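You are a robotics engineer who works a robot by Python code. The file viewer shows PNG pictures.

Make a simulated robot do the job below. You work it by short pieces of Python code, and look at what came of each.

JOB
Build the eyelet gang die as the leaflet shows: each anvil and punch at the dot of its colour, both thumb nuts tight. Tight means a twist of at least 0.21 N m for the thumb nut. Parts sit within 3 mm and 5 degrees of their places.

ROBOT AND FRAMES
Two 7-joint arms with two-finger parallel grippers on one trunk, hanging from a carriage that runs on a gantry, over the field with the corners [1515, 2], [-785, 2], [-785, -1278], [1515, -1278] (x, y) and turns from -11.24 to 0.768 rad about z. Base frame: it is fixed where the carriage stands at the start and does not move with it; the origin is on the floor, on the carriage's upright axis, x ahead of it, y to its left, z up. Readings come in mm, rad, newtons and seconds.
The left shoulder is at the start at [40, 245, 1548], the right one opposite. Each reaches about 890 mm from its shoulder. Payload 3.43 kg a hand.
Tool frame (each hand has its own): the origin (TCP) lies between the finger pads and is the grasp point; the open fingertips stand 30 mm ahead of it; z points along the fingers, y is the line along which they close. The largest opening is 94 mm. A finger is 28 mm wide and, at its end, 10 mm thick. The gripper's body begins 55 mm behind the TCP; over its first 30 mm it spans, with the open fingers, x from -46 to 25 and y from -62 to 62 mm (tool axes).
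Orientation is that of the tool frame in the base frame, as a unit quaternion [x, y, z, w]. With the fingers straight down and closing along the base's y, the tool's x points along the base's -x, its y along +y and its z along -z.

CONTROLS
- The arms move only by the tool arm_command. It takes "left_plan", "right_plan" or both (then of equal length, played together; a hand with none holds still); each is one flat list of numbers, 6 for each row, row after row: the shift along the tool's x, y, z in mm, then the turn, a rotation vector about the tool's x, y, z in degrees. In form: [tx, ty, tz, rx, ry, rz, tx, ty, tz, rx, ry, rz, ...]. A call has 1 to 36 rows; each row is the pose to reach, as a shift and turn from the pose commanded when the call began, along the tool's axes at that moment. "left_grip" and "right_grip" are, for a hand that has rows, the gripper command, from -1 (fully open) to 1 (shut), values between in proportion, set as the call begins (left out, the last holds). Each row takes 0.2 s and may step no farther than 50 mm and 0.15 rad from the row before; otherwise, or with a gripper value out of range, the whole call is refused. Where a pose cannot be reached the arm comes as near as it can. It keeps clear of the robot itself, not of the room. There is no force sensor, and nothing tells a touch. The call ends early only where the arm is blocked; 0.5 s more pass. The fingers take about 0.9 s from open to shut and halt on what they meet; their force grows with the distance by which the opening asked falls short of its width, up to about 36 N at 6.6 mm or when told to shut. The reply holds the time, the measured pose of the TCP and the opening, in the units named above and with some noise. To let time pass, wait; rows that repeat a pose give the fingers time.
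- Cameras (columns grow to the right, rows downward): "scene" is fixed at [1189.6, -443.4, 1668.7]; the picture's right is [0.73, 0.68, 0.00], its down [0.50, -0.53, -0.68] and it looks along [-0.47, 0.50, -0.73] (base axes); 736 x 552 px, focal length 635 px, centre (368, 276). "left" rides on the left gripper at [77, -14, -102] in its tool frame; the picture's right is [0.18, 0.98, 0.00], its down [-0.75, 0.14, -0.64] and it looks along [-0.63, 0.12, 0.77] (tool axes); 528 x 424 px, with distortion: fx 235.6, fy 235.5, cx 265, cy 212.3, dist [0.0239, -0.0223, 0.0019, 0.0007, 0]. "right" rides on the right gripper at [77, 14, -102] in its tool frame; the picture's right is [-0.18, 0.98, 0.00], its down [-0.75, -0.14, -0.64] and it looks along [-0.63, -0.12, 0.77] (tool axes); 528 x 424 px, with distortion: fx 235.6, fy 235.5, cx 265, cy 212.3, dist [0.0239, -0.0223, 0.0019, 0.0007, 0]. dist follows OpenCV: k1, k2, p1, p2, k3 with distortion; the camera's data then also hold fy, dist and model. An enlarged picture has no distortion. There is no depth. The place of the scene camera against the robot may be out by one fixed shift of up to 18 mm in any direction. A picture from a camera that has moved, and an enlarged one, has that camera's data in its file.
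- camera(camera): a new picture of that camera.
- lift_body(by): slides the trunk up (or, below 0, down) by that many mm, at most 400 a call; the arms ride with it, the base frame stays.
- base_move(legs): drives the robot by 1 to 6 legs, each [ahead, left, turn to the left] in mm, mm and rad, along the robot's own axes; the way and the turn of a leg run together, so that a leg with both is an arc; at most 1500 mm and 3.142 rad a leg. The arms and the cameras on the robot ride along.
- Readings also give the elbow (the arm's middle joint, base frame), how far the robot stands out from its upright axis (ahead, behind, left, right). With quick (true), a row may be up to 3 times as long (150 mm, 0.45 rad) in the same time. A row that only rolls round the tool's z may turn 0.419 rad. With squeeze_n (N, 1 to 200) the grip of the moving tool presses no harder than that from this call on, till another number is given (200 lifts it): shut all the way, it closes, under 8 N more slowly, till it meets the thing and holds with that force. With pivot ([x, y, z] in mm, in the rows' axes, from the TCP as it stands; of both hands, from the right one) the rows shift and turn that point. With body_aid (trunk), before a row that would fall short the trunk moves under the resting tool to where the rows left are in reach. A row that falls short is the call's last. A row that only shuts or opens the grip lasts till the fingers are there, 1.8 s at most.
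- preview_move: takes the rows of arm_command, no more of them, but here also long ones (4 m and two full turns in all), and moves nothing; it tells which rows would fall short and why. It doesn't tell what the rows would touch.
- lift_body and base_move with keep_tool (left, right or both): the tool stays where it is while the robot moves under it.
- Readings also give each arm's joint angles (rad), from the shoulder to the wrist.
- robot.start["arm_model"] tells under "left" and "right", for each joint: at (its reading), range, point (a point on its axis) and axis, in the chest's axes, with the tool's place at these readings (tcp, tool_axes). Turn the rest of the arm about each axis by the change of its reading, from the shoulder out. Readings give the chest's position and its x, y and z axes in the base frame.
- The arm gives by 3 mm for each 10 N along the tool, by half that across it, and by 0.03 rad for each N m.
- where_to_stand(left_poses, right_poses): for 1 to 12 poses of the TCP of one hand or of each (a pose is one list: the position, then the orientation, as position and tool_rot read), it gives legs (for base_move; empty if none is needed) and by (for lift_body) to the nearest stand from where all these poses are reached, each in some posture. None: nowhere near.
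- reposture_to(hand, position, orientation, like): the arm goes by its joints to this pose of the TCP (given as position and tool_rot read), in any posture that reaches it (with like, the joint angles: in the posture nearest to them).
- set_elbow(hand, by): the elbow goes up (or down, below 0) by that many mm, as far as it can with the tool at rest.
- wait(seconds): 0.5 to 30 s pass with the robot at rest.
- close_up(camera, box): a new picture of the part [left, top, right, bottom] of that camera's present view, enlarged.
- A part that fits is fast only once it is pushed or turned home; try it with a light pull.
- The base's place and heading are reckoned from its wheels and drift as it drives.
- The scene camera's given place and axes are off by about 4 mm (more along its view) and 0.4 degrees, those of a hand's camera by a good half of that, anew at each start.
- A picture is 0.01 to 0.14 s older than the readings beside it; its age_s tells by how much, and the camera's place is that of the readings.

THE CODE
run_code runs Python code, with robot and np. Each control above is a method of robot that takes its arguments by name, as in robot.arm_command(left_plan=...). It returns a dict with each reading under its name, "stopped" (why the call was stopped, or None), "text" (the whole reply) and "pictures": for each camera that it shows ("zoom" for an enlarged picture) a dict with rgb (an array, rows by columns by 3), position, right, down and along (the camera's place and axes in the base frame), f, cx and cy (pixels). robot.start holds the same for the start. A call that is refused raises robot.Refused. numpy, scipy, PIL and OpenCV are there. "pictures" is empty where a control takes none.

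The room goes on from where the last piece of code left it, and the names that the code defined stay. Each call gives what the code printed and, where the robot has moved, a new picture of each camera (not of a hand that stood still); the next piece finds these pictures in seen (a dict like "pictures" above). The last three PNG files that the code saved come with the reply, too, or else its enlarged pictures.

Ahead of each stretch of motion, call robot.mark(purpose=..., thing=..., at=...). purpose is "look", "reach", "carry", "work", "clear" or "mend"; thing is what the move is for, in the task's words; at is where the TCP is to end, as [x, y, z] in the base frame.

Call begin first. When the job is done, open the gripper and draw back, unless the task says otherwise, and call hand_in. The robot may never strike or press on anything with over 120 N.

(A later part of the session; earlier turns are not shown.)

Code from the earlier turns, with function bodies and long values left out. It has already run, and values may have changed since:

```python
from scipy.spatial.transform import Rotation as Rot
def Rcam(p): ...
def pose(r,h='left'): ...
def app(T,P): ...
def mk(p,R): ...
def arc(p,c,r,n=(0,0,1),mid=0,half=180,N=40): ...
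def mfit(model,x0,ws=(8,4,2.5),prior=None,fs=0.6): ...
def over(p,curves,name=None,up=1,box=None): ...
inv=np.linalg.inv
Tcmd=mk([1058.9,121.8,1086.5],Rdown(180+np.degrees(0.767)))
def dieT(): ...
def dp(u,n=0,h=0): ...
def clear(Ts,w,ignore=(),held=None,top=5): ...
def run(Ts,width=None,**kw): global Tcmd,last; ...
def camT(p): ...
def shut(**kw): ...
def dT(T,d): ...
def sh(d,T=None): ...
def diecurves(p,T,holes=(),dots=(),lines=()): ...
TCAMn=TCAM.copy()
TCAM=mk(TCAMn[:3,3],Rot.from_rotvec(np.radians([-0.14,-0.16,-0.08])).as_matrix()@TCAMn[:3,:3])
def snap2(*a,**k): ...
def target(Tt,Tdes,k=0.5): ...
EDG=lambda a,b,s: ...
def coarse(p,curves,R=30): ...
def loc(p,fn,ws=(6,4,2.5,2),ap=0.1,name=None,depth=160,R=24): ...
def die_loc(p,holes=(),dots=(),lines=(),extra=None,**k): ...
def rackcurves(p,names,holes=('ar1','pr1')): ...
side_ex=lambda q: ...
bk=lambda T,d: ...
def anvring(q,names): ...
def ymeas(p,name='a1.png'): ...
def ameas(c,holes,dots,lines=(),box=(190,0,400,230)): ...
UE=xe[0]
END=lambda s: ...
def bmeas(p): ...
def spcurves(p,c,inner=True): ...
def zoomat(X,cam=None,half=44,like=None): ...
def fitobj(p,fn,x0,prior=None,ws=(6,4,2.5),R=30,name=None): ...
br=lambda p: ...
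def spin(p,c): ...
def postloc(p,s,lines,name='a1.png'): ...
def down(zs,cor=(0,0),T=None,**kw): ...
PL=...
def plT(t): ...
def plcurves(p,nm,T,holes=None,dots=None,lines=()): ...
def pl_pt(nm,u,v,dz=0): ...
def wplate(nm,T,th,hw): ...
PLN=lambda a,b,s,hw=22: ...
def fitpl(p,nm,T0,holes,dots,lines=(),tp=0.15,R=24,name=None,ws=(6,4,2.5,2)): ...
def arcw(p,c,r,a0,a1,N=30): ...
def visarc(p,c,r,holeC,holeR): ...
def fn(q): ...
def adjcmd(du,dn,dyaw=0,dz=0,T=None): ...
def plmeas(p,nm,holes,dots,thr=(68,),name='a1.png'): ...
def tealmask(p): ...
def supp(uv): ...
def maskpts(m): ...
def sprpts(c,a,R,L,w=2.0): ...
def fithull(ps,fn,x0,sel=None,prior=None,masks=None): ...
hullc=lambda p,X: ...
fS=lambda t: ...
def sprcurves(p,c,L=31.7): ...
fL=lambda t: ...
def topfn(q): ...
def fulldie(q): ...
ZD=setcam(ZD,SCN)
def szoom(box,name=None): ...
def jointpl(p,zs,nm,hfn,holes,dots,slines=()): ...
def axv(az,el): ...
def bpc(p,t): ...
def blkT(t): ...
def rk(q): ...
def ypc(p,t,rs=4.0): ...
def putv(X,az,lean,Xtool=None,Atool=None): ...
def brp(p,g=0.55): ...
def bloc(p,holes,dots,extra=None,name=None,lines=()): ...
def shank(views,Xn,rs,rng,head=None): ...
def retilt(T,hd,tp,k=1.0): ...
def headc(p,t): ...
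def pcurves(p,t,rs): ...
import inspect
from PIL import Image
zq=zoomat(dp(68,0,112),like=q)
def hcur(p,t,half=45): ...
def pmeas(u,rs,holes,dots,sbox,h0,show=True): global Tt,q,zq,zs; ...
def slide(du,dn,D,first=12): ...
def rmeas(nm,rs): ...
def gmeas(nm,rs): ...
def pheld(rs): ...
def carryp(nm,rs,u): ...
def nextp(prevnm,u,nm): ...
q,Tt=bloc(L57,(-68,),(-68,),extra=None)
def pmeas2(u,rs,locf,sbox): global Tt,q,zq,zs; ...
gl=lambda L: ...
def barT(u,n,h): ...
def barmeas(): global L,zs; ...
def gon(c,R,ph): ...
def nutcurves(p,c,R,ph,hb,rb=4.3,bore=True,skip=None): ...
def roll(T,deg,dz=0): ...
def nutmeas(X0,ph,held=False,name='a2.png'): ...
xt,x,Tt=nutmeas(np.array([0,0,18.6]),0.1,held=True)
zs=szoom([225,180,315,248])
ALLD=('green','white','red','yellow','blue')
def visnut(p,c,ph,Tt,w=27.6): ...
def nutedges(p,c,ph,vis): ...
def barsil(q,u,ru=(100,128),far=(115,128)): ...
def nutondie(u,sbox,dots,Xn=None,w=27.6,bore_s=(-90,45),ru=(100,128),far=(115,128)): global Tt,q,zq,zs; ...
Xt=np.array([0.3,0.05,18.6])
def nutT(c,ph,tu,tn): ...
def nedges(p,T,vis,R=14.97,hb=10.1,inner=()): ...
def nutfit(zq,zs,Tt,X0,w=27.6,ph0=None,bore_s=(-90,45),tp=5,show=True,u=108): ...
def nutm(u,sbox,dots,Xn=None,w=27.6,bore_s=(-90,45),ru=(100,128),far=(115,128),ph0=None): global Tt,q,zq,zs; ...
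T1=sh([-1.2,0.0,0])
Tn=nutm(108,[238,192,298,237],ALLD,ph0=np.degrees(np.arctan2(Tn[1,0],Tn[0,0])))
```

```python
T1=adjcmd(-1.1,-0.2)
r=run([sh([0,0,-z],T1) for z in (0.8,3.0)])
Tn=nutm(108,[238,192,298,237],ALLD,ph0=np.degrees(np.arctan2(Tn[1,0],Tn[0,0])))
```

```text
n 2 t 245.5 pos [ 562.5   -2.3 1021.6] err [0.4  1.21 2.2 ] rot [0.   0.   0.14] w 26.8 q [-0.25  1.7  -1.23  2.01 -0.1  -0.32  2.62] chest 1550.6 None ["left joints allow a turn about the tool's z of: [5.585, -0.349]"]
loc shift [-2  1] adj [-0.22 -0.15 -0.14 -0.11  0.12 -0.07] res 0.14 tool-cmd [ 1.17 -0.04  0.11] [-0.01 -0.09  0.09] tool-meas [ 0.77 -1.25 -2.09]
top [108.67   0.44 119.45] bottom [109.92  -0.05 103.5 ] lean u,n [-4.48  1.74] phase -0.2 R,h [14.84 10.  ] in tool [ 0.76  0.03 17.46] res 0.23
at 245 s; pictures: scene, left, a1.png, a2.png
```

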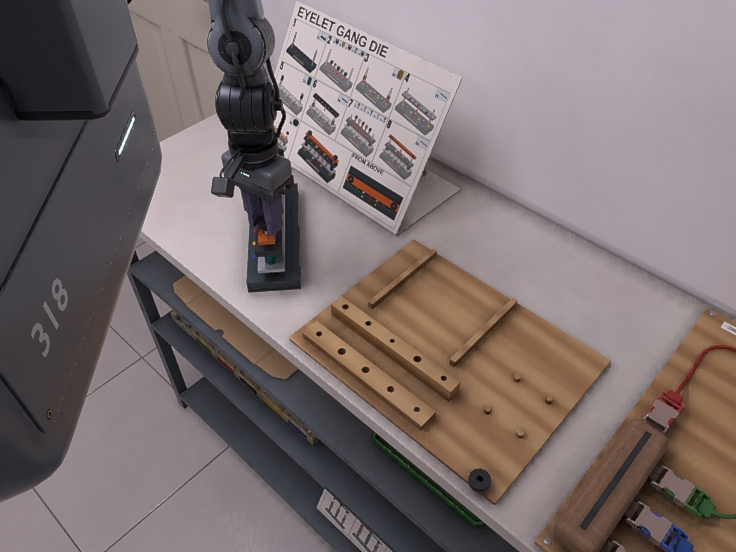

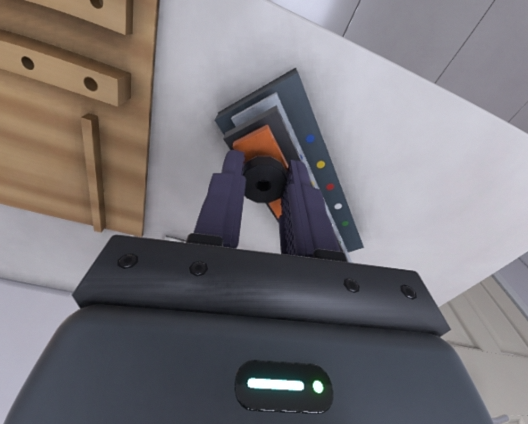

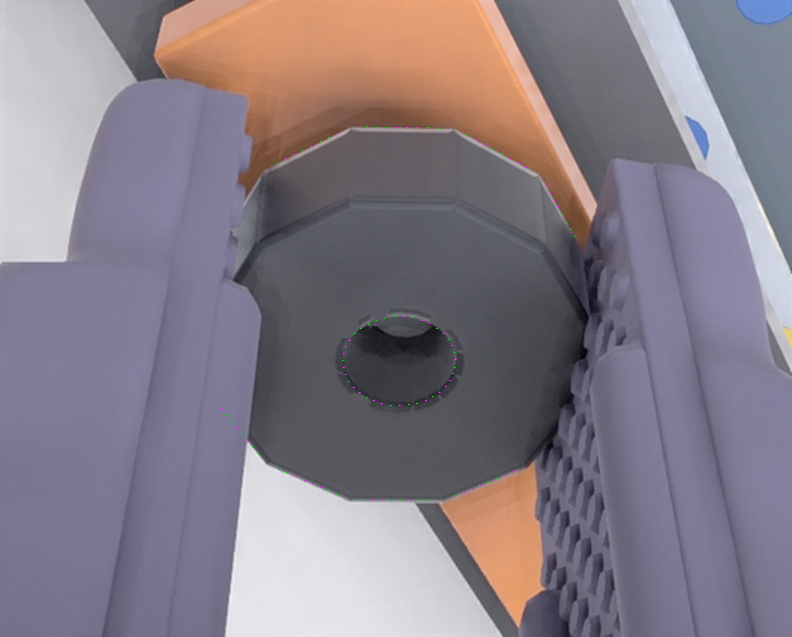

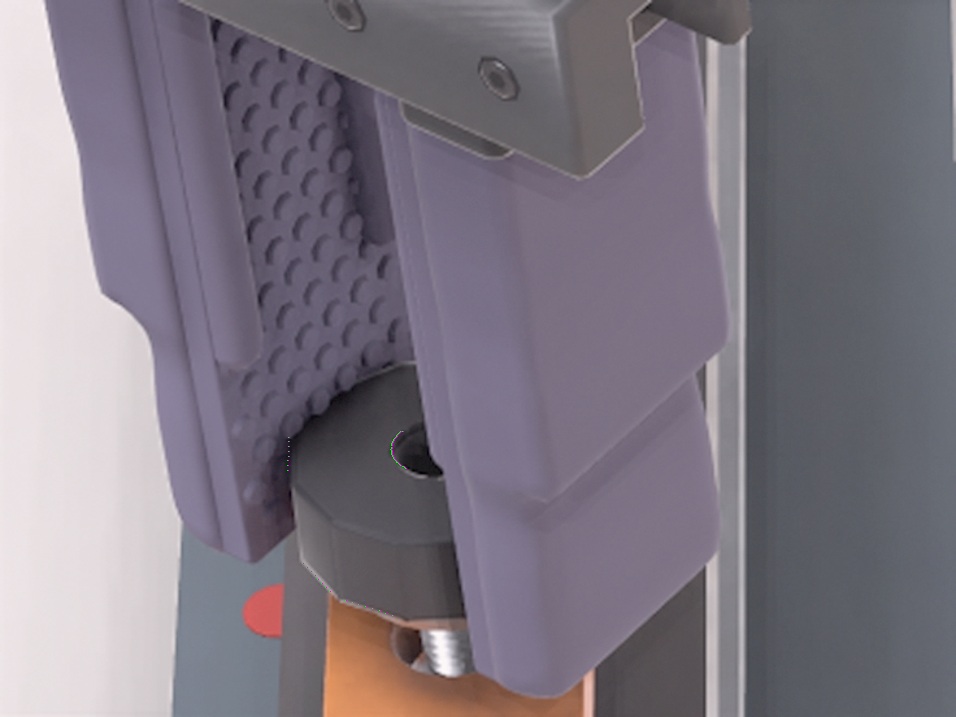

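```python
r=down([1.2,3.0])
Tn=nutm(108,[238,192,298,237],ALLD,ph0=np.degrees(np.arctan2(Tn[1,0],Tn[0,0])))
```

```text
n 2 t 246.4 pos [ 562.9   -3.  1016.8] err [0.8  0.51 0.4 ] rot [0.   0.   0.14] w 26.8 q [-0.25  1.69 -1.23  2.01 -0.1  -0.32  2.62] chest 1550.6 None ["left joints allow a turn about the tool's z of: [5.585, -0.349]"]
loc shift [-1  4] adj [ 0.38 -0.4  -1.65 -0.1   0.15 -0.07] res 0.12 tool-cmd [ 0.94  0.15 -0.92] [0.02 0.03 0.1 ] tool-meas [ 0.14 -0.36 -1.32]
top [108.2    0.55 115.27] bottom [109.57  -0.16  99.34] lean u,n [-4.92  2.53] phase 0.4 R,h [14.9  10.01] in tool [ 0.56  0.   17.62] res 0.32
at 246 s; pictures: scene, a1.png, a2.png
```

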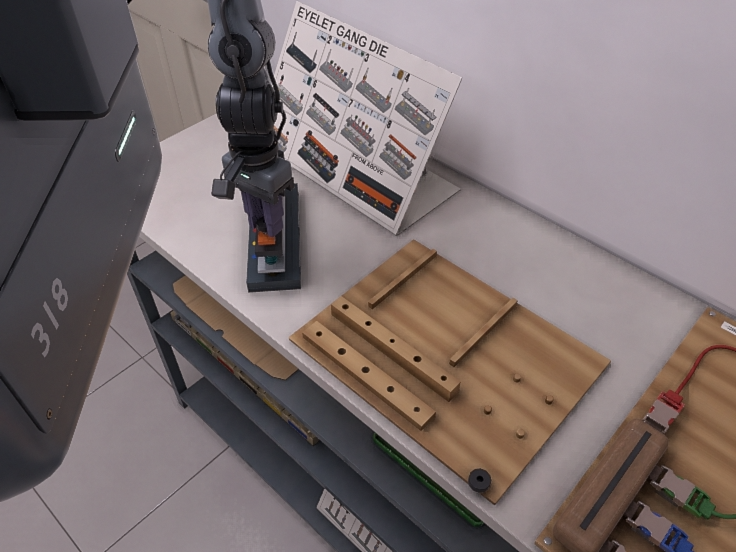

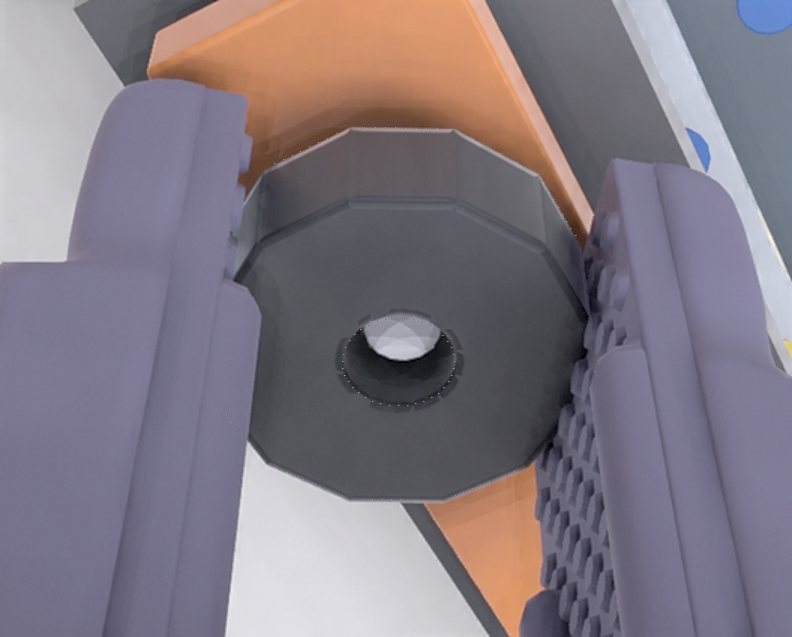

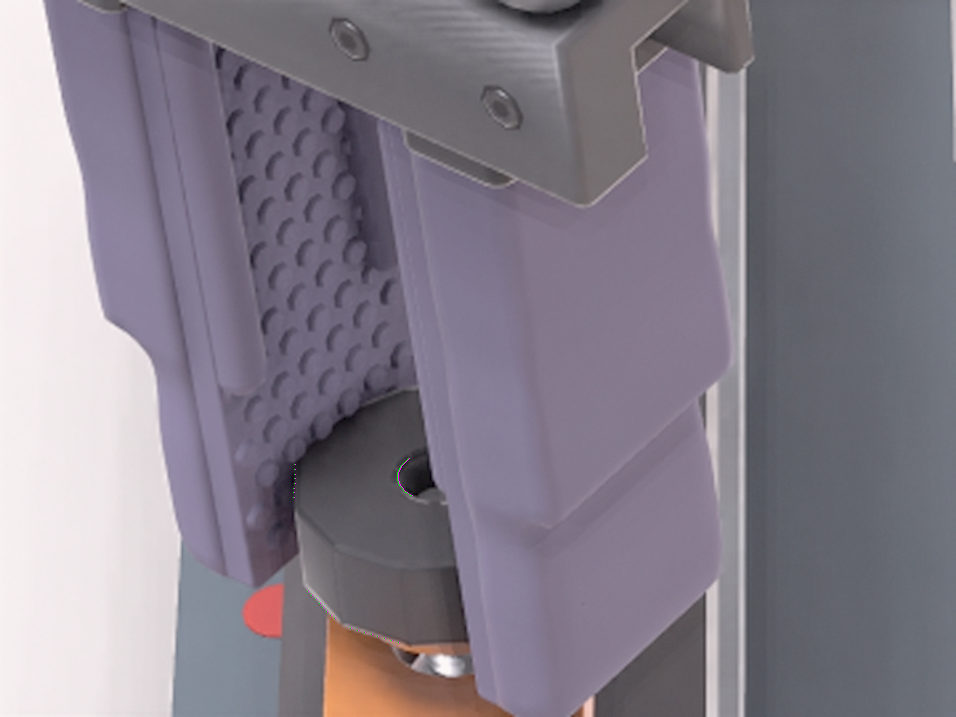

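```python
r=down([1.2,3.0])
Tn=nutm(108,[238,198,298,243],ALLD,ph0=np.degrees(np.arctan2(Tn[1,0],Tn[0,0])))
```

```text
n 2 t 246.9 pos [ 562.2   -3.1 1015.4] err [0.1  0.41 2.  ] rot [0.   0.   0.14] w 26.9 q [-0.25  1.69 -1.23  2.   -0.1  -0.32  2.62] chest 1550.9 None ["left joints allow a turn about the tool's z of: [5.585, -0.349]"]
loc shift [-3  5] adj [ 0.83 -1.21 -1.96 -0.11  0.35 -0.07] res 0.11 tool-cmd [ 0.86 -0.01  0.61] [0.05 0.21 0.09] tool-meas [ 0.76 -0.42 -1.39]
top [108.48   0.21 113.54] bottom [109.06  -0.21  97.56] lean u,n [-2.08  1.5 ] phase -0.6 R,h [14.95 10.  ] in tool [ 0.87 -0.07 17.87] res 0.31
at 247 s; pictures: scene, a1.png, a2.png
```

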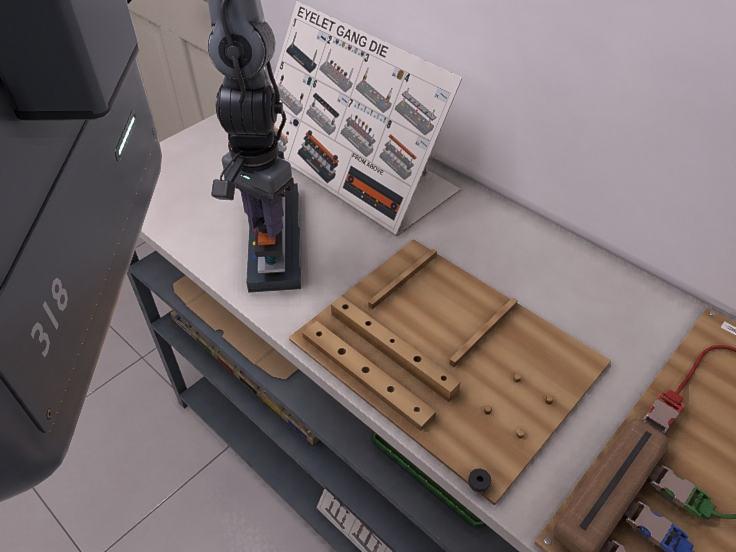

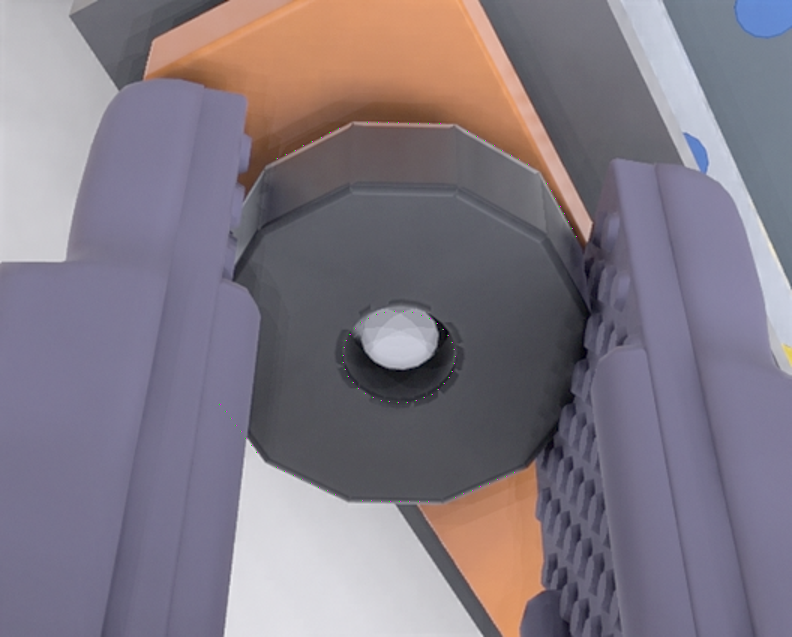

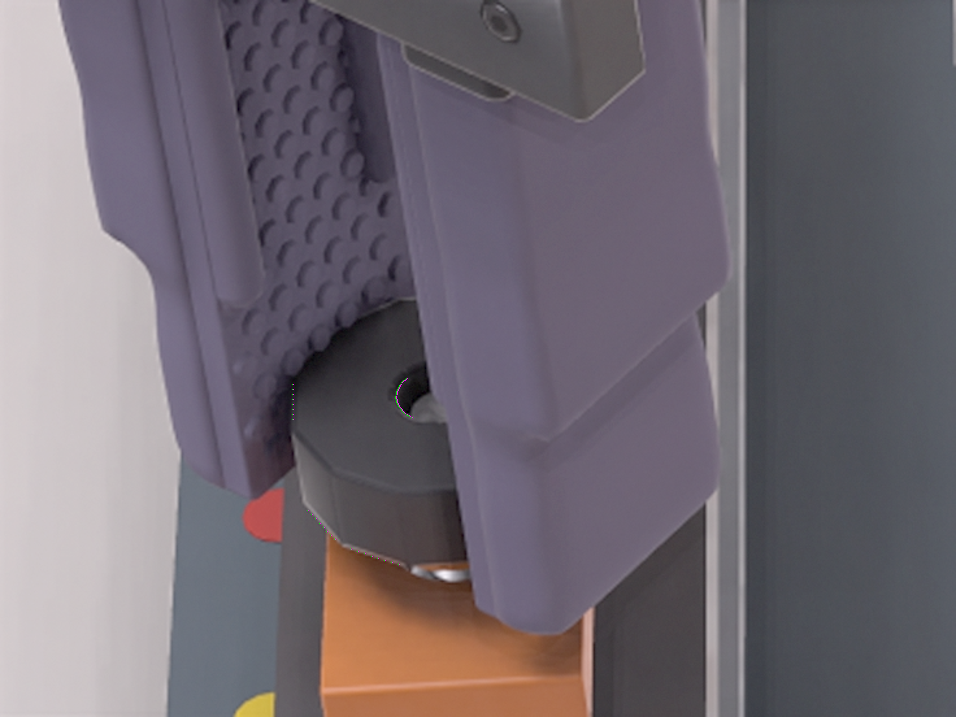

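```python
def rollrows(deg,dz=0,dxy=(0,0),T=None,step=23.6):
    T=Tcmd if T is None else T
    n=int(np.ceil(abs(deg)/step+0.6)); sp=np.ones(n)
    if n>2: sp[-1]=0.4
    f=np.cumsum(sp)/sp.sum()
    return [sh([dxy[0]*k,dxy[1]*k,-dz*k],roll(T,deg*k)) for k in f]
robot.mark(purpose='work',thing='thumb nut',at=list(Tcmd[:3,3]+[0,0,-5]))
Ts=rollrows(300,0.6,(0.3,0.3))
print(len(Ts),clear(Ts,28,ignore=('orange','neartip','nearpost'),top=3))
try:
    r=run(Ts,squeeze_n=20)
except robot.Refused as e: print('refused',e)
L64=snap2((100,0,420,260),3,None);Image.fromarray(brp(L64,0.7)['rgb']).save('a1.png')
zs=szoom([238,198,298,243]);Image.fromarray(brp(zs,0.7)['rgb']).save('a2.png')
```

```text
14 [(14.7, 'fing', 'P_blue', 8), (28.4, 'fing', 'black', 13), (39.6, 'fing', 'P_yellow', 8)]
n 14 t 250.1 pos [ 562.7   -3.  1014.6] err [0.3  0.21 1.8 ] rot [-0.13 -0.09 -0.04] w 27.2 q [-0.46  1.7  -1.04  2.   -0.07 -0.31 -2.6 ] chest 1550.7 None ["left joints allow a turn about the tool's z of: [0.349, -5.585]"]
at 250 s; pictures: scene, left, a1.png, a2.png
```

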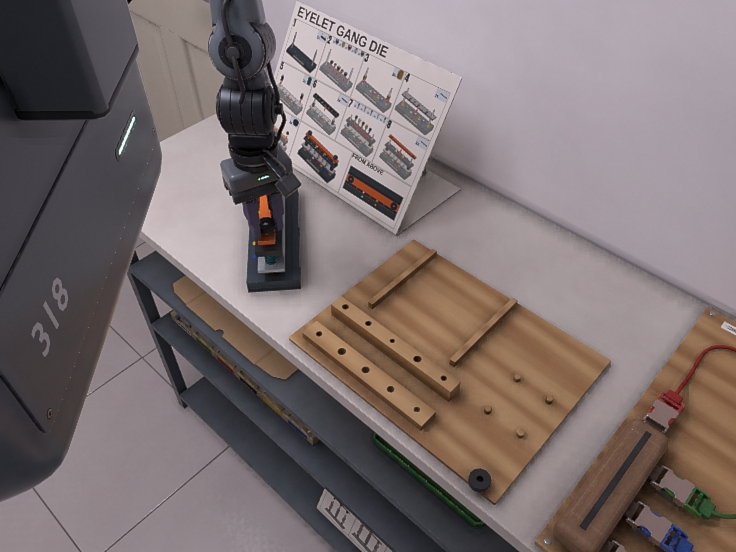

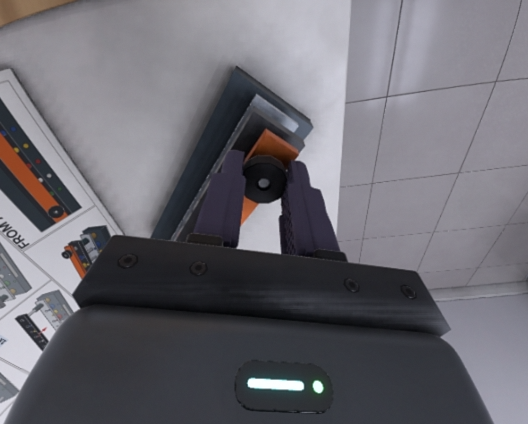

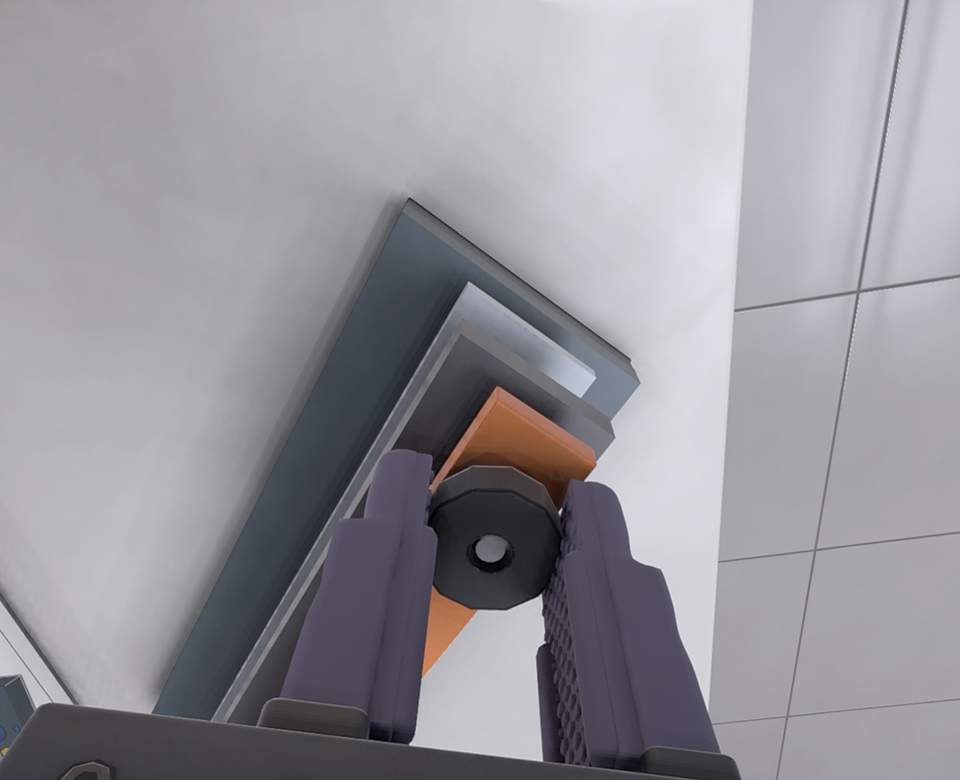

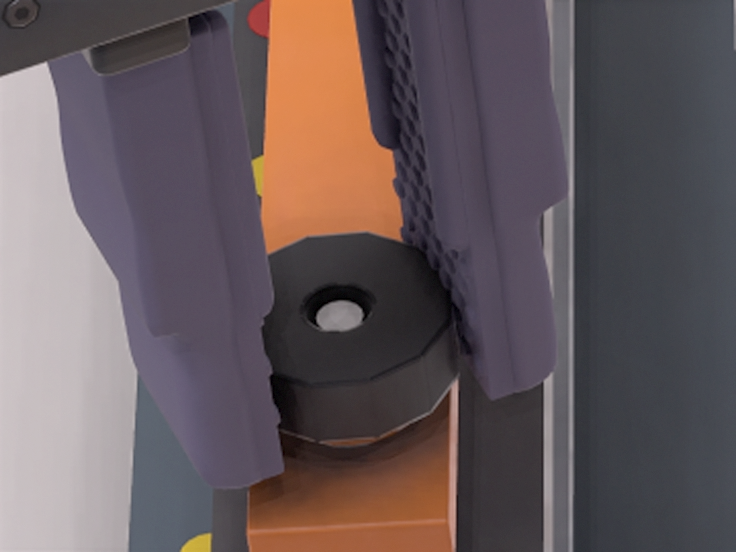

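```python
def toolaz(T=None):
    T=Tcmd if T is None else T
    return np.degrees(np.arctan2(T[1,0],T[0,0]))%360
def scenenut(u,sbox,h0,ph0,w=27.2,name='a2.png',bore=(0,180)):
    z=brp(szoom(sbox),0.6);Tt=sh([0.5,-1,0]);X0=dp(u,0.05,h0);best=None
    for dph in (0,10,20):
        v=visnut(z,X0,ph0+dph,Tt,w)
        def m(t):
            T=nutT(dp(u,t[0],t[1]),t[2],0,0);return nedges(z,T,v,14.93,10.0)+([(z,arc(z,T[:3,3],4.3,mid=bore[0],half=bore[1]))] if bore else [])
        x,e=mfit(m,[0.05,h0,ph0+dph],ws=(8,5,3,2),prior=[0.5,5,30])
        if best is None or e<best[1]: best=(x,e,m(x))
    x,e,cv=best
    print('scene nut n,h',x[:2],'phase',round(x[2]%30,1),'rel. to closing flat',round((x[2]+15-(toolaz()-90)+15)%30-15,1),'res',round(e,2))
    if name: over(z,cv,name,up=1.3)
    return x
def handnut(X0=None,name='a1.png',w=27.2):
    L=snap2((200,130,330,230),2,None);Tt=camT(L)@inv(TCAM);X0=app(Tt,[0.5,0,17.9] if X0 is None else X0)[0]
    z=brp(zoomat(X0-[0,0,4],like=L,half=50),0.6);best=None
    for dph in (0,10,20):
        ph=toolaz(Tt)-105+dph;v=visnut(z,X0,ph,Tt,w)
        m=lambda t:nedges(z,nutT(t[:3],t[3],0,0),v,14.93,10.0)+[(z,arc(z,t[:3],4.3,mid=180,half=100))]
        x,e=mfit(m,np.r_[X0,ph],ws=(10,6,4,2),prior=[3,3,1.5,30])
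        if best is None or e<best[1]: best=(x,e,m(x))
    x,e,cv=best
    m2=lambda t:[(z,arc(z,x[:3]+[0,0,t[0]],2.97,mid=180,half=100))];x2,e2=mfit(m2,[-1.],ws=(14,8,4,2))
    rel=(x[3]+15-(toolaz(Tt)-90)+15)%30-15
    print('hand: nut in tool',app(inv(Tt),x[:3])[0],'rel. phase',round(rel,2),'res',round(e,2),'post tip above nut top',x2,round(e2,2))
    if name: over(z,cv+m2(x2),name,up=1.5)
    return rel,app(inv(Tt),x[:3])[0]
xs=scenenut(108,[238,198,298,243],112.5,0)
handnut()
```

```text
scene nut n,h [  0.15 112.37] phase 5.7 rel. to closing flat 10.7 res 0.51
hand: nut in tool [ 0.89  0.04 18.25] rel. phase 8.86 res 0.2 post tip above nut top [-1.45] 0.11
at 250 s; pictures: a2.png, a1.png
```

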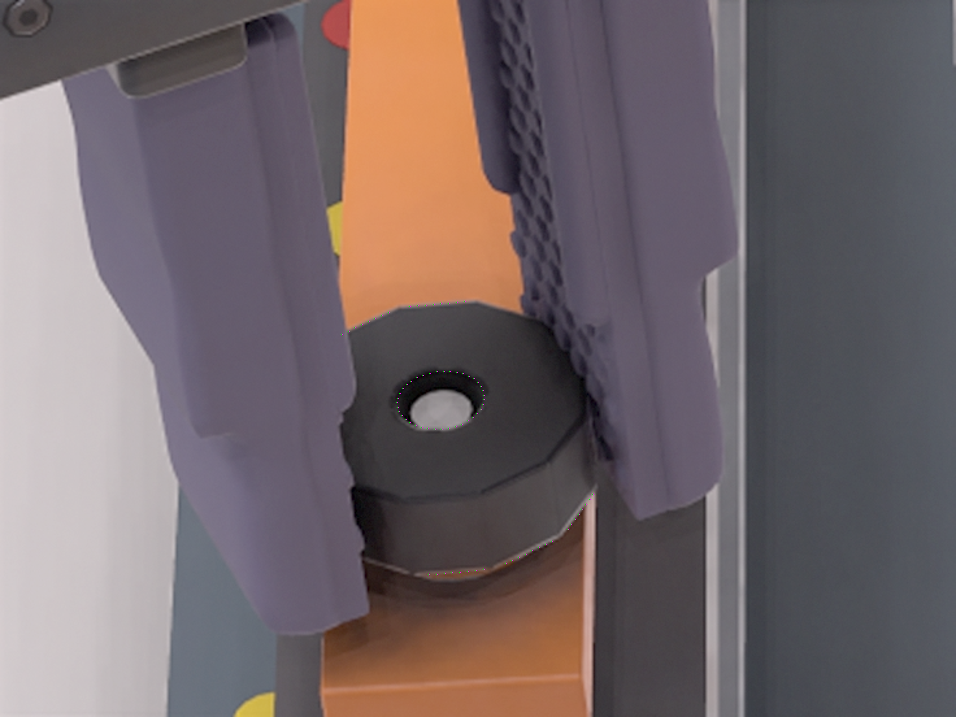

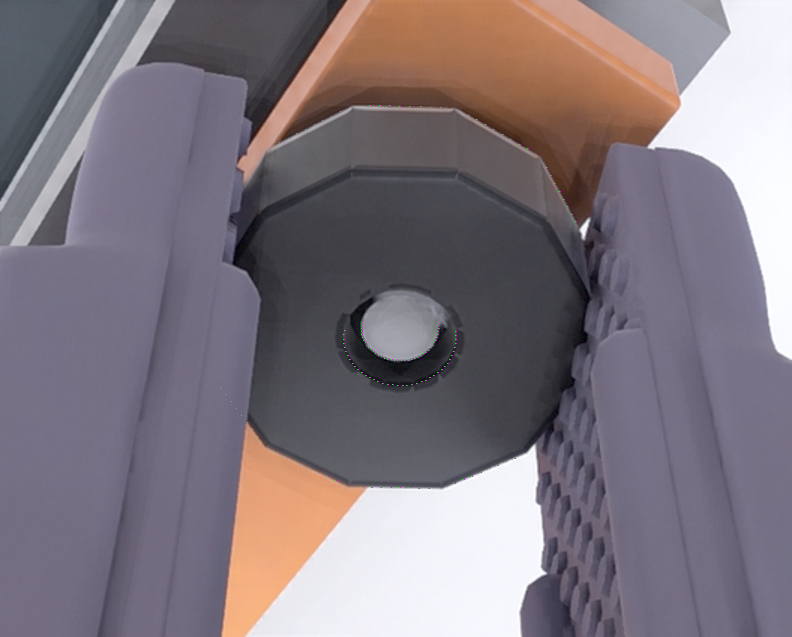

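```python
r=run([Tcmd],width=39)
a=handnut(name=None,w=39)
r=run(rollrows(-300,-0.6))
b=handnut(w=39)
xs=scenenut(108,[238,198,298,243],112.4,5.7,w=39,bore=(-90,45))
```

```text
n 1 t 250.8 pos [ 563.2   -3.1 1012.7] err [ 0.8   0.11 -0.1 ] rot [-0.13 -0.09 -0.04] w 39.1 q [-0.46  1.69 -1.04  2.   -0.08 -0.31 -2.6 ] chest 1550.5 None ["left joints allow a turn about the tool's z of: [0.349, -5.585]"]
hand: nut in tool [ 0.85 -0.1  16.34] rel. phase 8.87 res 0.23 post tip above nut top [-1.43] 0.16
n 14 t 254.0 pos [ 563.3   -3.  1013.1] err [ 0.9   0.21 -0.3 ] rot [0.24 0.1  0.3 ] w 39.1 q [-0.23  1.68 -1.24  2.   -0.1  -0.33  2.62] chest 1550.6 None ["left joints allow a turn about the tool's z of: [5.585, -0.349]"]
hand: nut in tool [ 0.97  0.1  16.73] rel. phase 9.85 res 0.19 post tip above nut top [-1.39] 0.14
scene nut n,h [  0.01 112.52] phase 10.7 rel. to closing flat -14.3 res 0.34
at 254 s; pictures: scene, left, a1.png, a2.png
```

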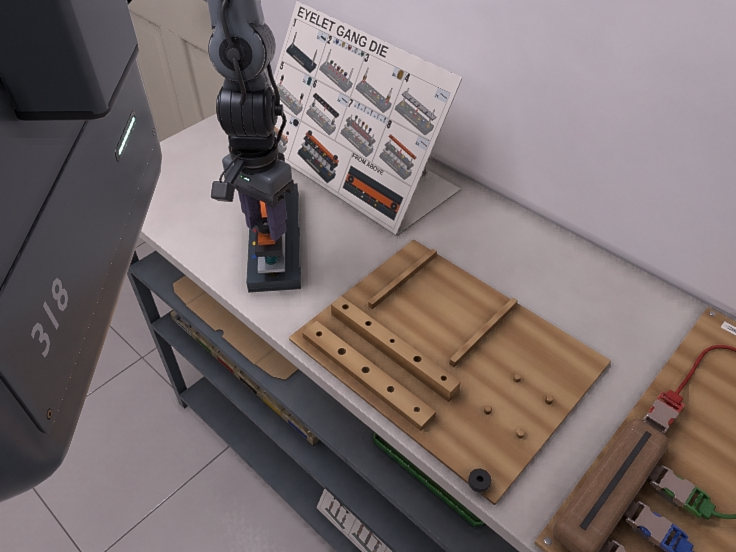

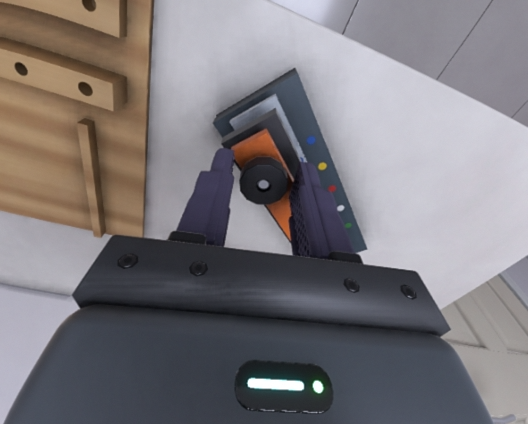

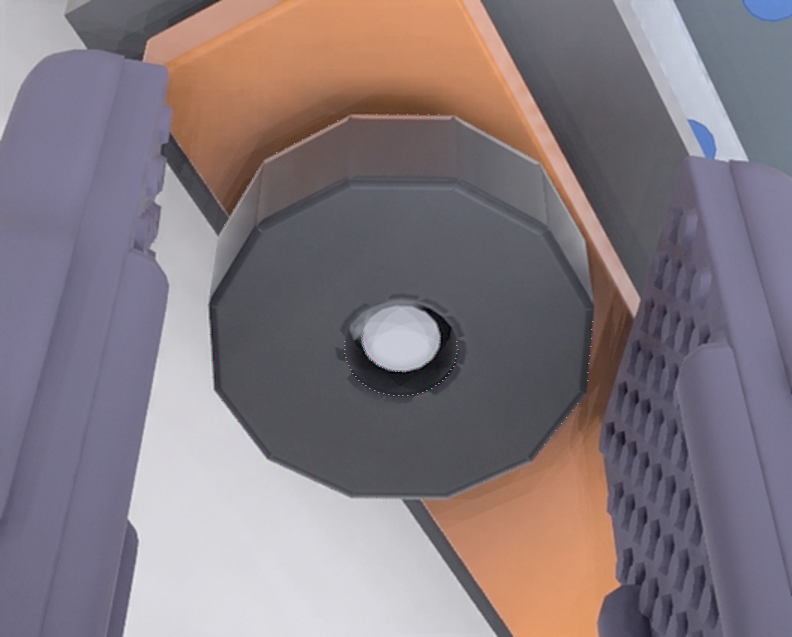

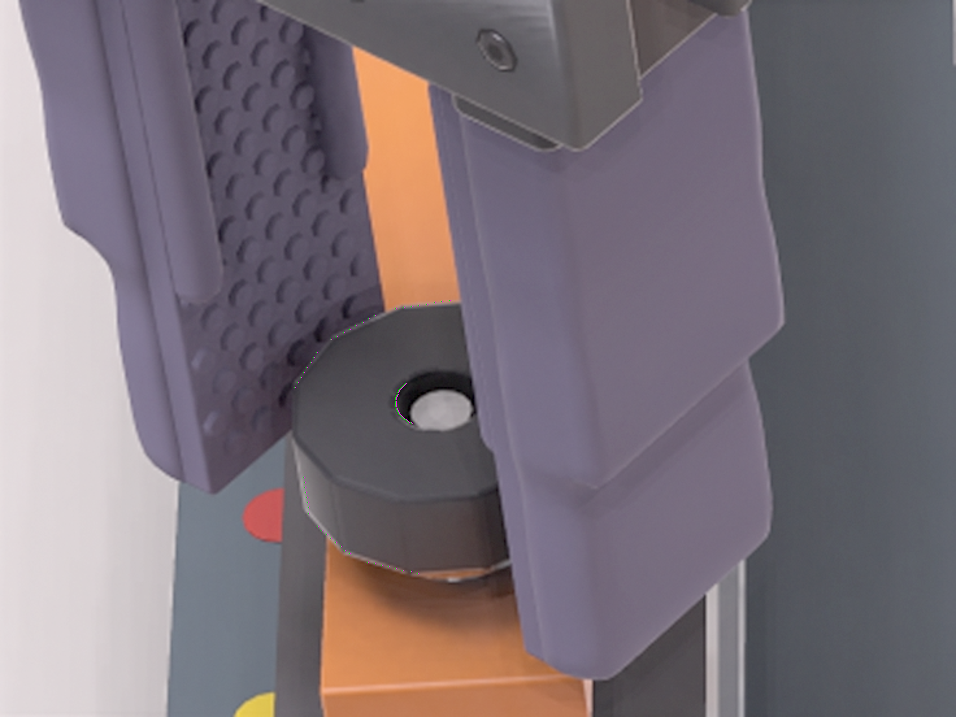

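```python
def yawerr(r): 
    return np.degrees(Rot.from_matrix(pose(r)[:3,:3]@Tcmd[:3,:3].T).as_rotvec())[2]
r=shut(squeeze_n=20); a=handnut([0.9,0,16.7],name=None)
r=run(rollrows(300,1.04)); b=handnut([0.9,0,16.7],name=None); print(r['left_joint angles'])
xs=scenenut(108,[238,198,298,243],111.4,5.7,name=None)
if abs(b[0]-a[0])<3 and abs(yawerr(r))<0.5:
    r=run([Tcmd],width=39); r=run(rollrows(-300,-1.04)); r=shut(); a=handnut([0.9,0,17.7],name=None)
    r=run(rollrows(300,1.04)); b=handnut([0.9,0,17.7]); print(r['left_joint angles'])
    xs=scenenut(108,[238,198,298,243],110.4,5.7)
```

```text
n 1 t 255.1 pos [ 563.4   -3.1 1013.1] err [ 1.    0.11 -0.3 ] rot [ 0.24  0.1  -0.18] w 29.0 q [-0.23  1.68 -1.24  2.   -0.1  -0.33  2.62] chest 1550.6 None ["left joints allow a turn about the tool's z of: [5.585, -0.349]"]
hand: nut in tool [ 0.81  0.04 16.55] rel. phase 9.0 res 0.19 post tip above nut top [-1.44] 0.13
n 14 t 258.3 pos [ 561.7   -3.2 1012.4] err [-0.7   0.01  0.04] rot [-0.09  0.13 -0.04] w 28.7 q [-0.44  1.68 -1.05  1.99 -0.09 -0.32 -2.6 ] chest 1550.7 None ["left joints allow a turn about the tool's z of: [0.349, -5.585]"]
hand: nut in tool [ 0.84  0.04 16.5 ] rel. phase 9.09 res 0.18 post tip above nut top [-0.41] 0.15
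[-0.436, 1.684, -1.051, 1.993, -0.089, -0.318, -2.602]
scene nut n,h [  0.16 111.32] phase 5.0 rel. to closing flat 10.0 res 0.42
n 1 t 259.1 pos [ 561.5   -2.7 1012.3] err [-0.9   0.51 -0.06] rot [-0.09  0.13 -0.04] w 38.9 q [-0.43  1.68 -1.05  1.99 -0.09 -0.32 -2.6 ] chest 1550.6 None ["left joints allow a turn about the tool's z of: [0.349, -5.585]"]
n 14 t 262.3 pos [ 562.1   -2.4 1012.9] err [-0.3   0.81 -0.5 ] rot [-0.03  0.32  0.14] w 38.9 q [-0.22  1.68 -1.25  2.   -0.12 -0.33  2.62] chest 1550.6 None ["left joints allow a turn about the tool's z of: [5.585, -0.349]"]
n 1 t 263.3 pos [ 562.6   -2.6 1012.4] err [ 0.2   0.61 -1.  ] rot [-0.1   0.24  0.14] w 28.8 q [-0.22  1.68 -1.25  2.   -0.12 -0.32  2.62] chest 1550.6 None ["left joints allow a turn about the tool's z of: [5.585, -0.349]"]
hand: nut in tool [ 1.47  0.05 17.37] rel. phase 9.02 res 0.25 post tip above nut top [-0.38] 0.13
n 14 t 266.5 pos [ 562.1   -3.4 1010. ] err [-0.3  -0.19 -2.36] rot [ 0.09 -0.13  0.08] w 28.7 q [-0.43  1.68 -1.06  1.99 -0.08 -0.32 -2.61] chest 1550.6 None ["left joints allow a turn about the tool's z of: [0.349, -5.585]"]
hand: nut in tool [ 1.46  0.05 17.32] rel. phase 10.19 res 0.22 post tip above nut top [0.62] 0.22
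[-0.428, 1.684, -1.065, 1.991, -0.079, -0.316, -2.609]
scene nut n,h [  0.1  110.24] phase 6.6 rel. to closing flat 11.6 res 0.33
at 266 s; pictures: scene, left, a1.png, a2.png
```

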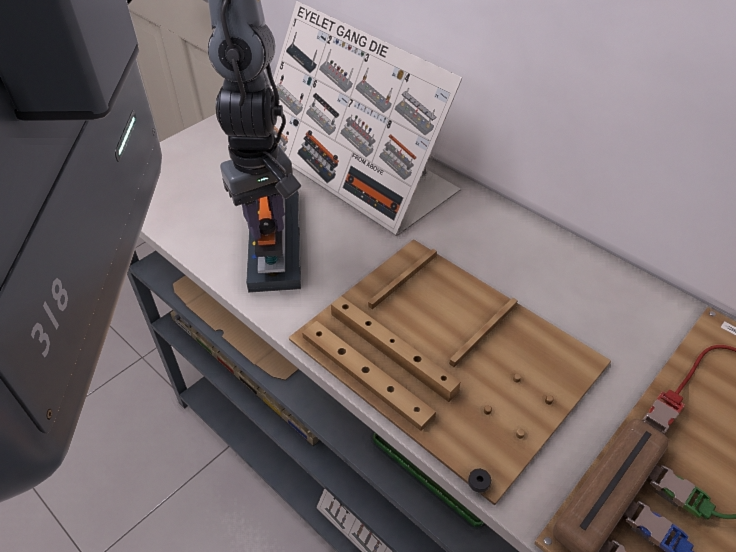

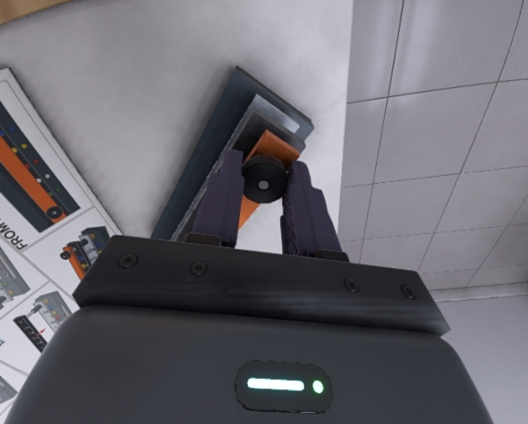

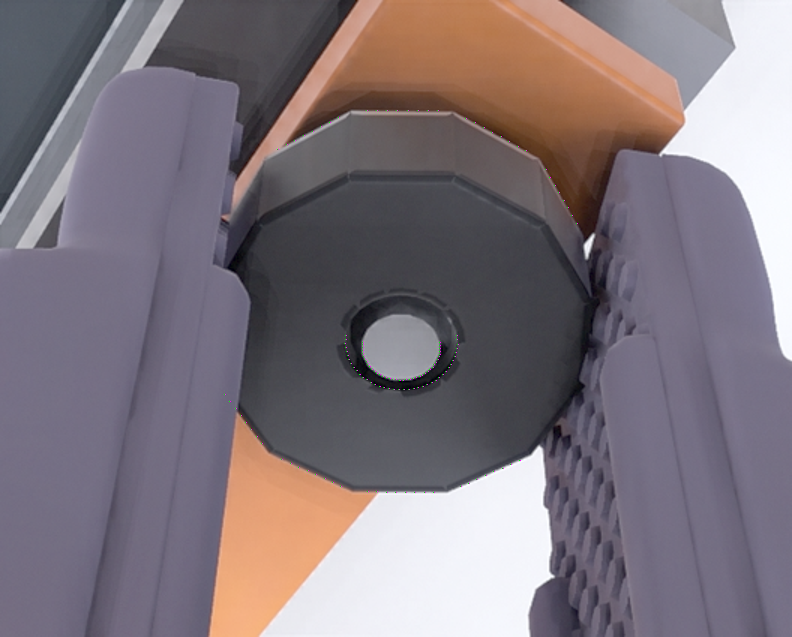

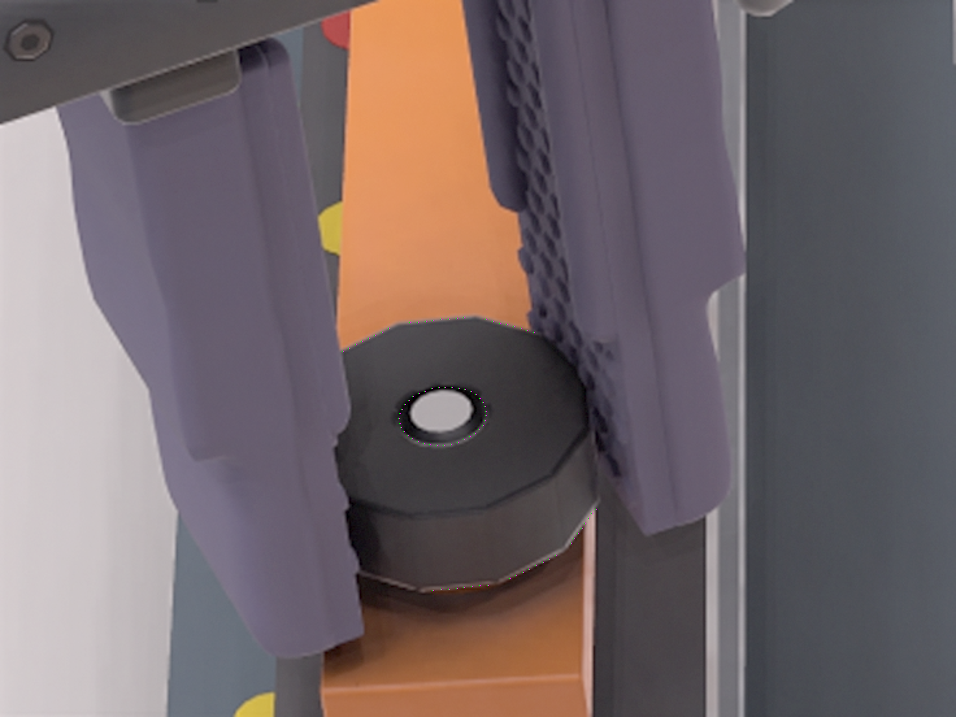

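```python
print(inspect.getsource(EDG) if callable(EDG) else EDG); print(END)
r=run([Tcmd],width=39); r=run(rollrows(-310,-0.8,(-0.1,-0.3))); r=shut(); a=handnut([0.9,0,18.5],name=None)
r=run(rollrows(60,0.2)); print(r['left_joint angles'],r['left_tool_rot'])
b=handnut([0.9,0,18.5],name=None)
L65=brp(snap2((100,0,420,260),3,None),0.7)
q,Tt=loc(L65,lambda q:diecurves(q,dieT(),(),ALLD,()),depth=200,ws=(5,3,2),ap=0.5,name='a1.png')
```

```text
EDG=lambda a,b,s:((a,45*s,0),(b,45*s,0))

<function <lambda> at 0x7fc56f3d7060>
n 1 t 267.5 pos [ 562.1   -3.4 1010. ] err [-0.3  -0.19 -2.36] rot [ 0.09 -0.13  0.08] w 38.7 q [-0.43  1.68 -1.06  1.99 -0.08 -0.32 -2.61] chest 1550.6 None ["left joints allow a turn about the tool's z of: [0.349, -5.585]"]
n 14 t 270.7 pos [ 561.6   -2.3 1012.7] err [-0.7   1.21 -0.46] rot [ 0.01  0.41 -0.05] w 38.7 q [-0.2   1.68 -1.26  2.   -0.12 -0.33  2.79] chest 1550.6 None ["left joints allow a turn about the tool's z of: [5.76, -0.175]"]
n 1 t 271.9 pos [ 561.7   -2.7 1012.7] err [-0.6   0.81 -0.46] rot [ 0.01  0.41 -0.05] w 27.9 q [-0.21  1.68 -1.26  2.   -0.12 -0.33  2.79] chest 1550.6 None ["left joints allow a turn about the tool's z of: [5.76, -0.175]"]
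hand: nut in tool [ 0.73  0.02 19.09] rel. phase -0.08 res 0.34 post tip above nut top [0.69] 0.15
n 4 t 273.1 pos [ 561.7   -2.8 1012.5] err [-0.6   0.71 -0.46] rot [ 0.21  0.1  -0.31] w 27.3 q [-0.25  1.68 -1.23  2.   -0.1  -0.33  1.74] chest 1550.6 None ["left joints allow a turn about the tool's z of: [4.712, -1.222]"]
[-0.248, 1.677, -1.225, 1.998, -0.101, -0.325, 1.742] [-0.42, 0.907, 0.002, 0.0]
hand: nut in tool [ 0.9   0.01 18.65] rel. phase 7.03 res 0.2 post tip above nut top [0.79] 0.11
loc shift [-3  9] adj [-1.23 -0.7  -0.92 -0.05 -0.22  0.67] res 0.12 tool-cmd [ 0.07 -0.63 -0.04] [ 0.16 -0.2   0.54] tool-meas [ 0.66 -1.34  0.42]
at 273 s; pictures: scene, left, a1.png
```

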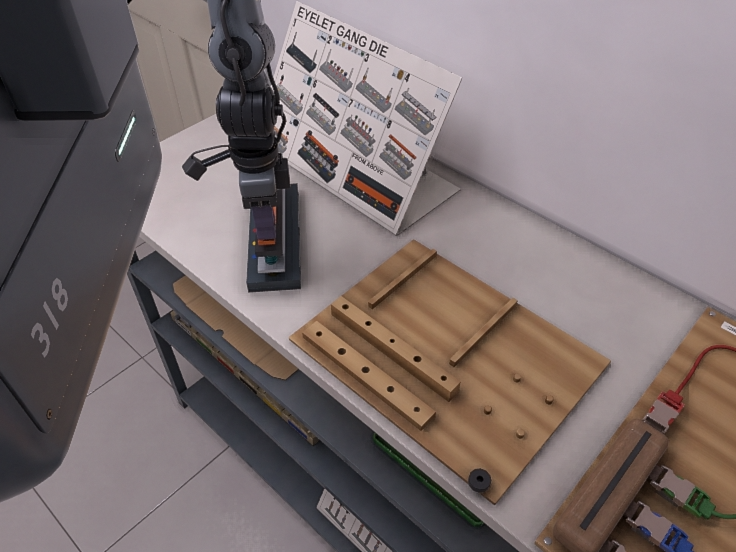

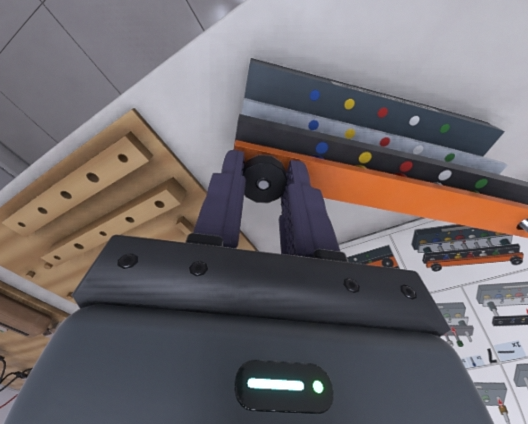

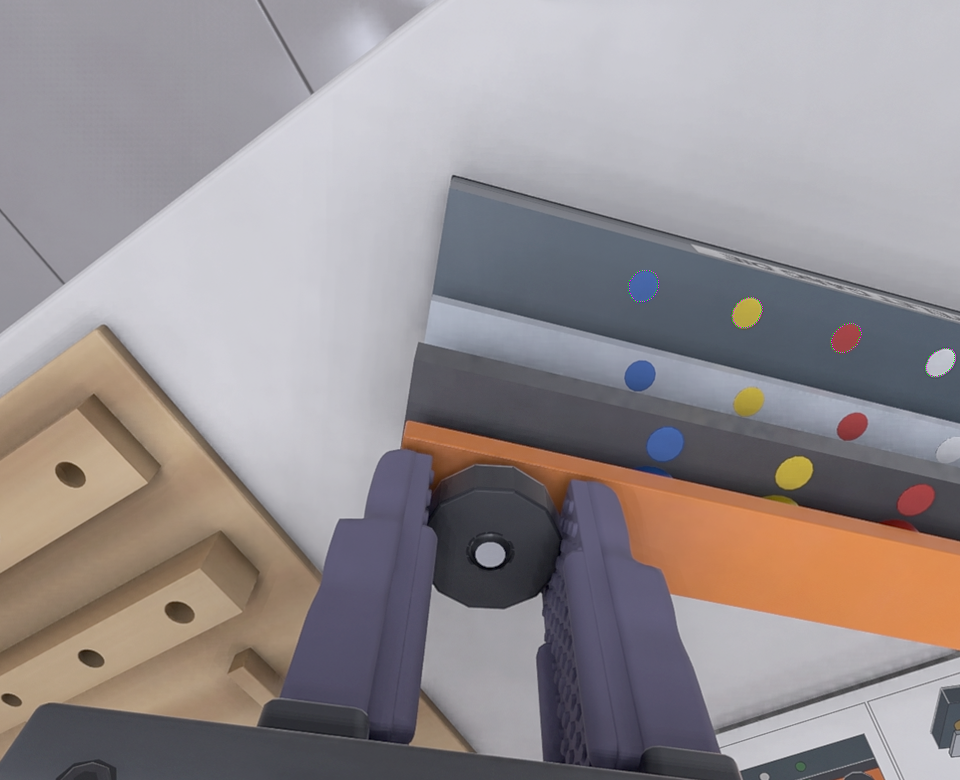

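```python
zb_=szoom([215,180,365,293]);Image.fromarray(brp(zb_,0.7)['rgb']).save('a1.png')
print(ZD['rgb'].shape if isinstance(ZD,dict) else type(ZD))
```

```text
(972, 510, 3)
at 273 s; pictures: a1.png
```

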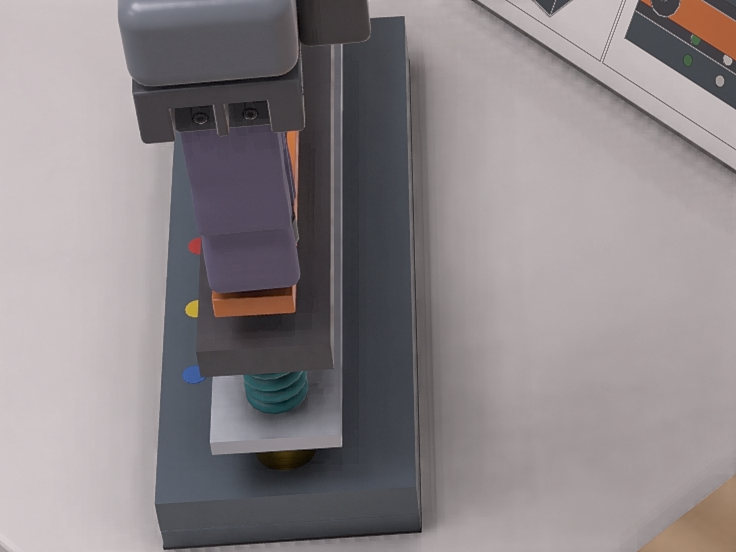

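```python
def basefit(name='a1.png'):
    z=brp(szoom([215,180,365,293]),0.7)
    m=lambda t:diecurves(z,dT(dieT(),[t[0],t[1],0,0,0,t[2]]),(),(),[EDG(0,130,-1),EDG(-125,125,1),END(1),((-UE,26,0),(-UE,42,0))])
    x,e=mfit(m,[0,0,0.],ws=(5,3,2));print('base dx,dy,dyaw',x,round(e,2))
    if name: over(z,m(x),name,up=1.3)
    return x
basefit()
def handyaw(name='a2.png',box=(100,0,528,260),extra=None):
    L=brp(snap2(box,3,None),0.7)
    q,Tt=loc(L,lambda q:diecurves(q,dieT(),(),ALLD,())+plcurves(q,'black',PL['black']['T'],(),(-68,-34,0,34,68))+(extra(q) if extra else []),depth=200,ws=(5,3,2),ap=0.5,name=name)
    return np.degrees(Rot.from_matrix(Tt[:3,:3]@Tcmd[:3,:3].T).as_rotvec())[2]
print(handyaw())
for i in range(4):
    p=robot.camera(camera='left'); pp=p['pictures']['left']; Tg=mk(pp['position'],Rcam(pp))@inv(TCAMn); print([k for k in p.keys()][:8], np.degrees(Rot.from_matrix(Tg[:3,:3]@Tcmd[:3,:3].T).as_rotvec()))
```

```text
base dx,dy,dyaw [-0.02  0.02  0.03] 0.12
loc shift [-4  9] adj [-0.82 -0.53 -1.17 -0.07 -0.1   0.65] res 0.14 tool-cmd [ 0.28 -0.52 -0.41] [ 0.14 -0.08  0.52] tool-meas [ 0.88 -1.23  0.05]
0.5194943666132287
['stopped', 'text', 'taken', 'pictures'] [ 0.22  0.02 -0.13]
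['stopped', 'text', 'taken', 'pictures'] [ 0.22  0.02 -0.13]
['stopped', 'text', 'taken', 'pictures'] [ 0.22  0.02 -0.13]
['stopped', 'text', 'taken', 'pictures'] [ 0.22  0.02 -0.13]
at 273 s; pictures: a1.png, a2.png
```

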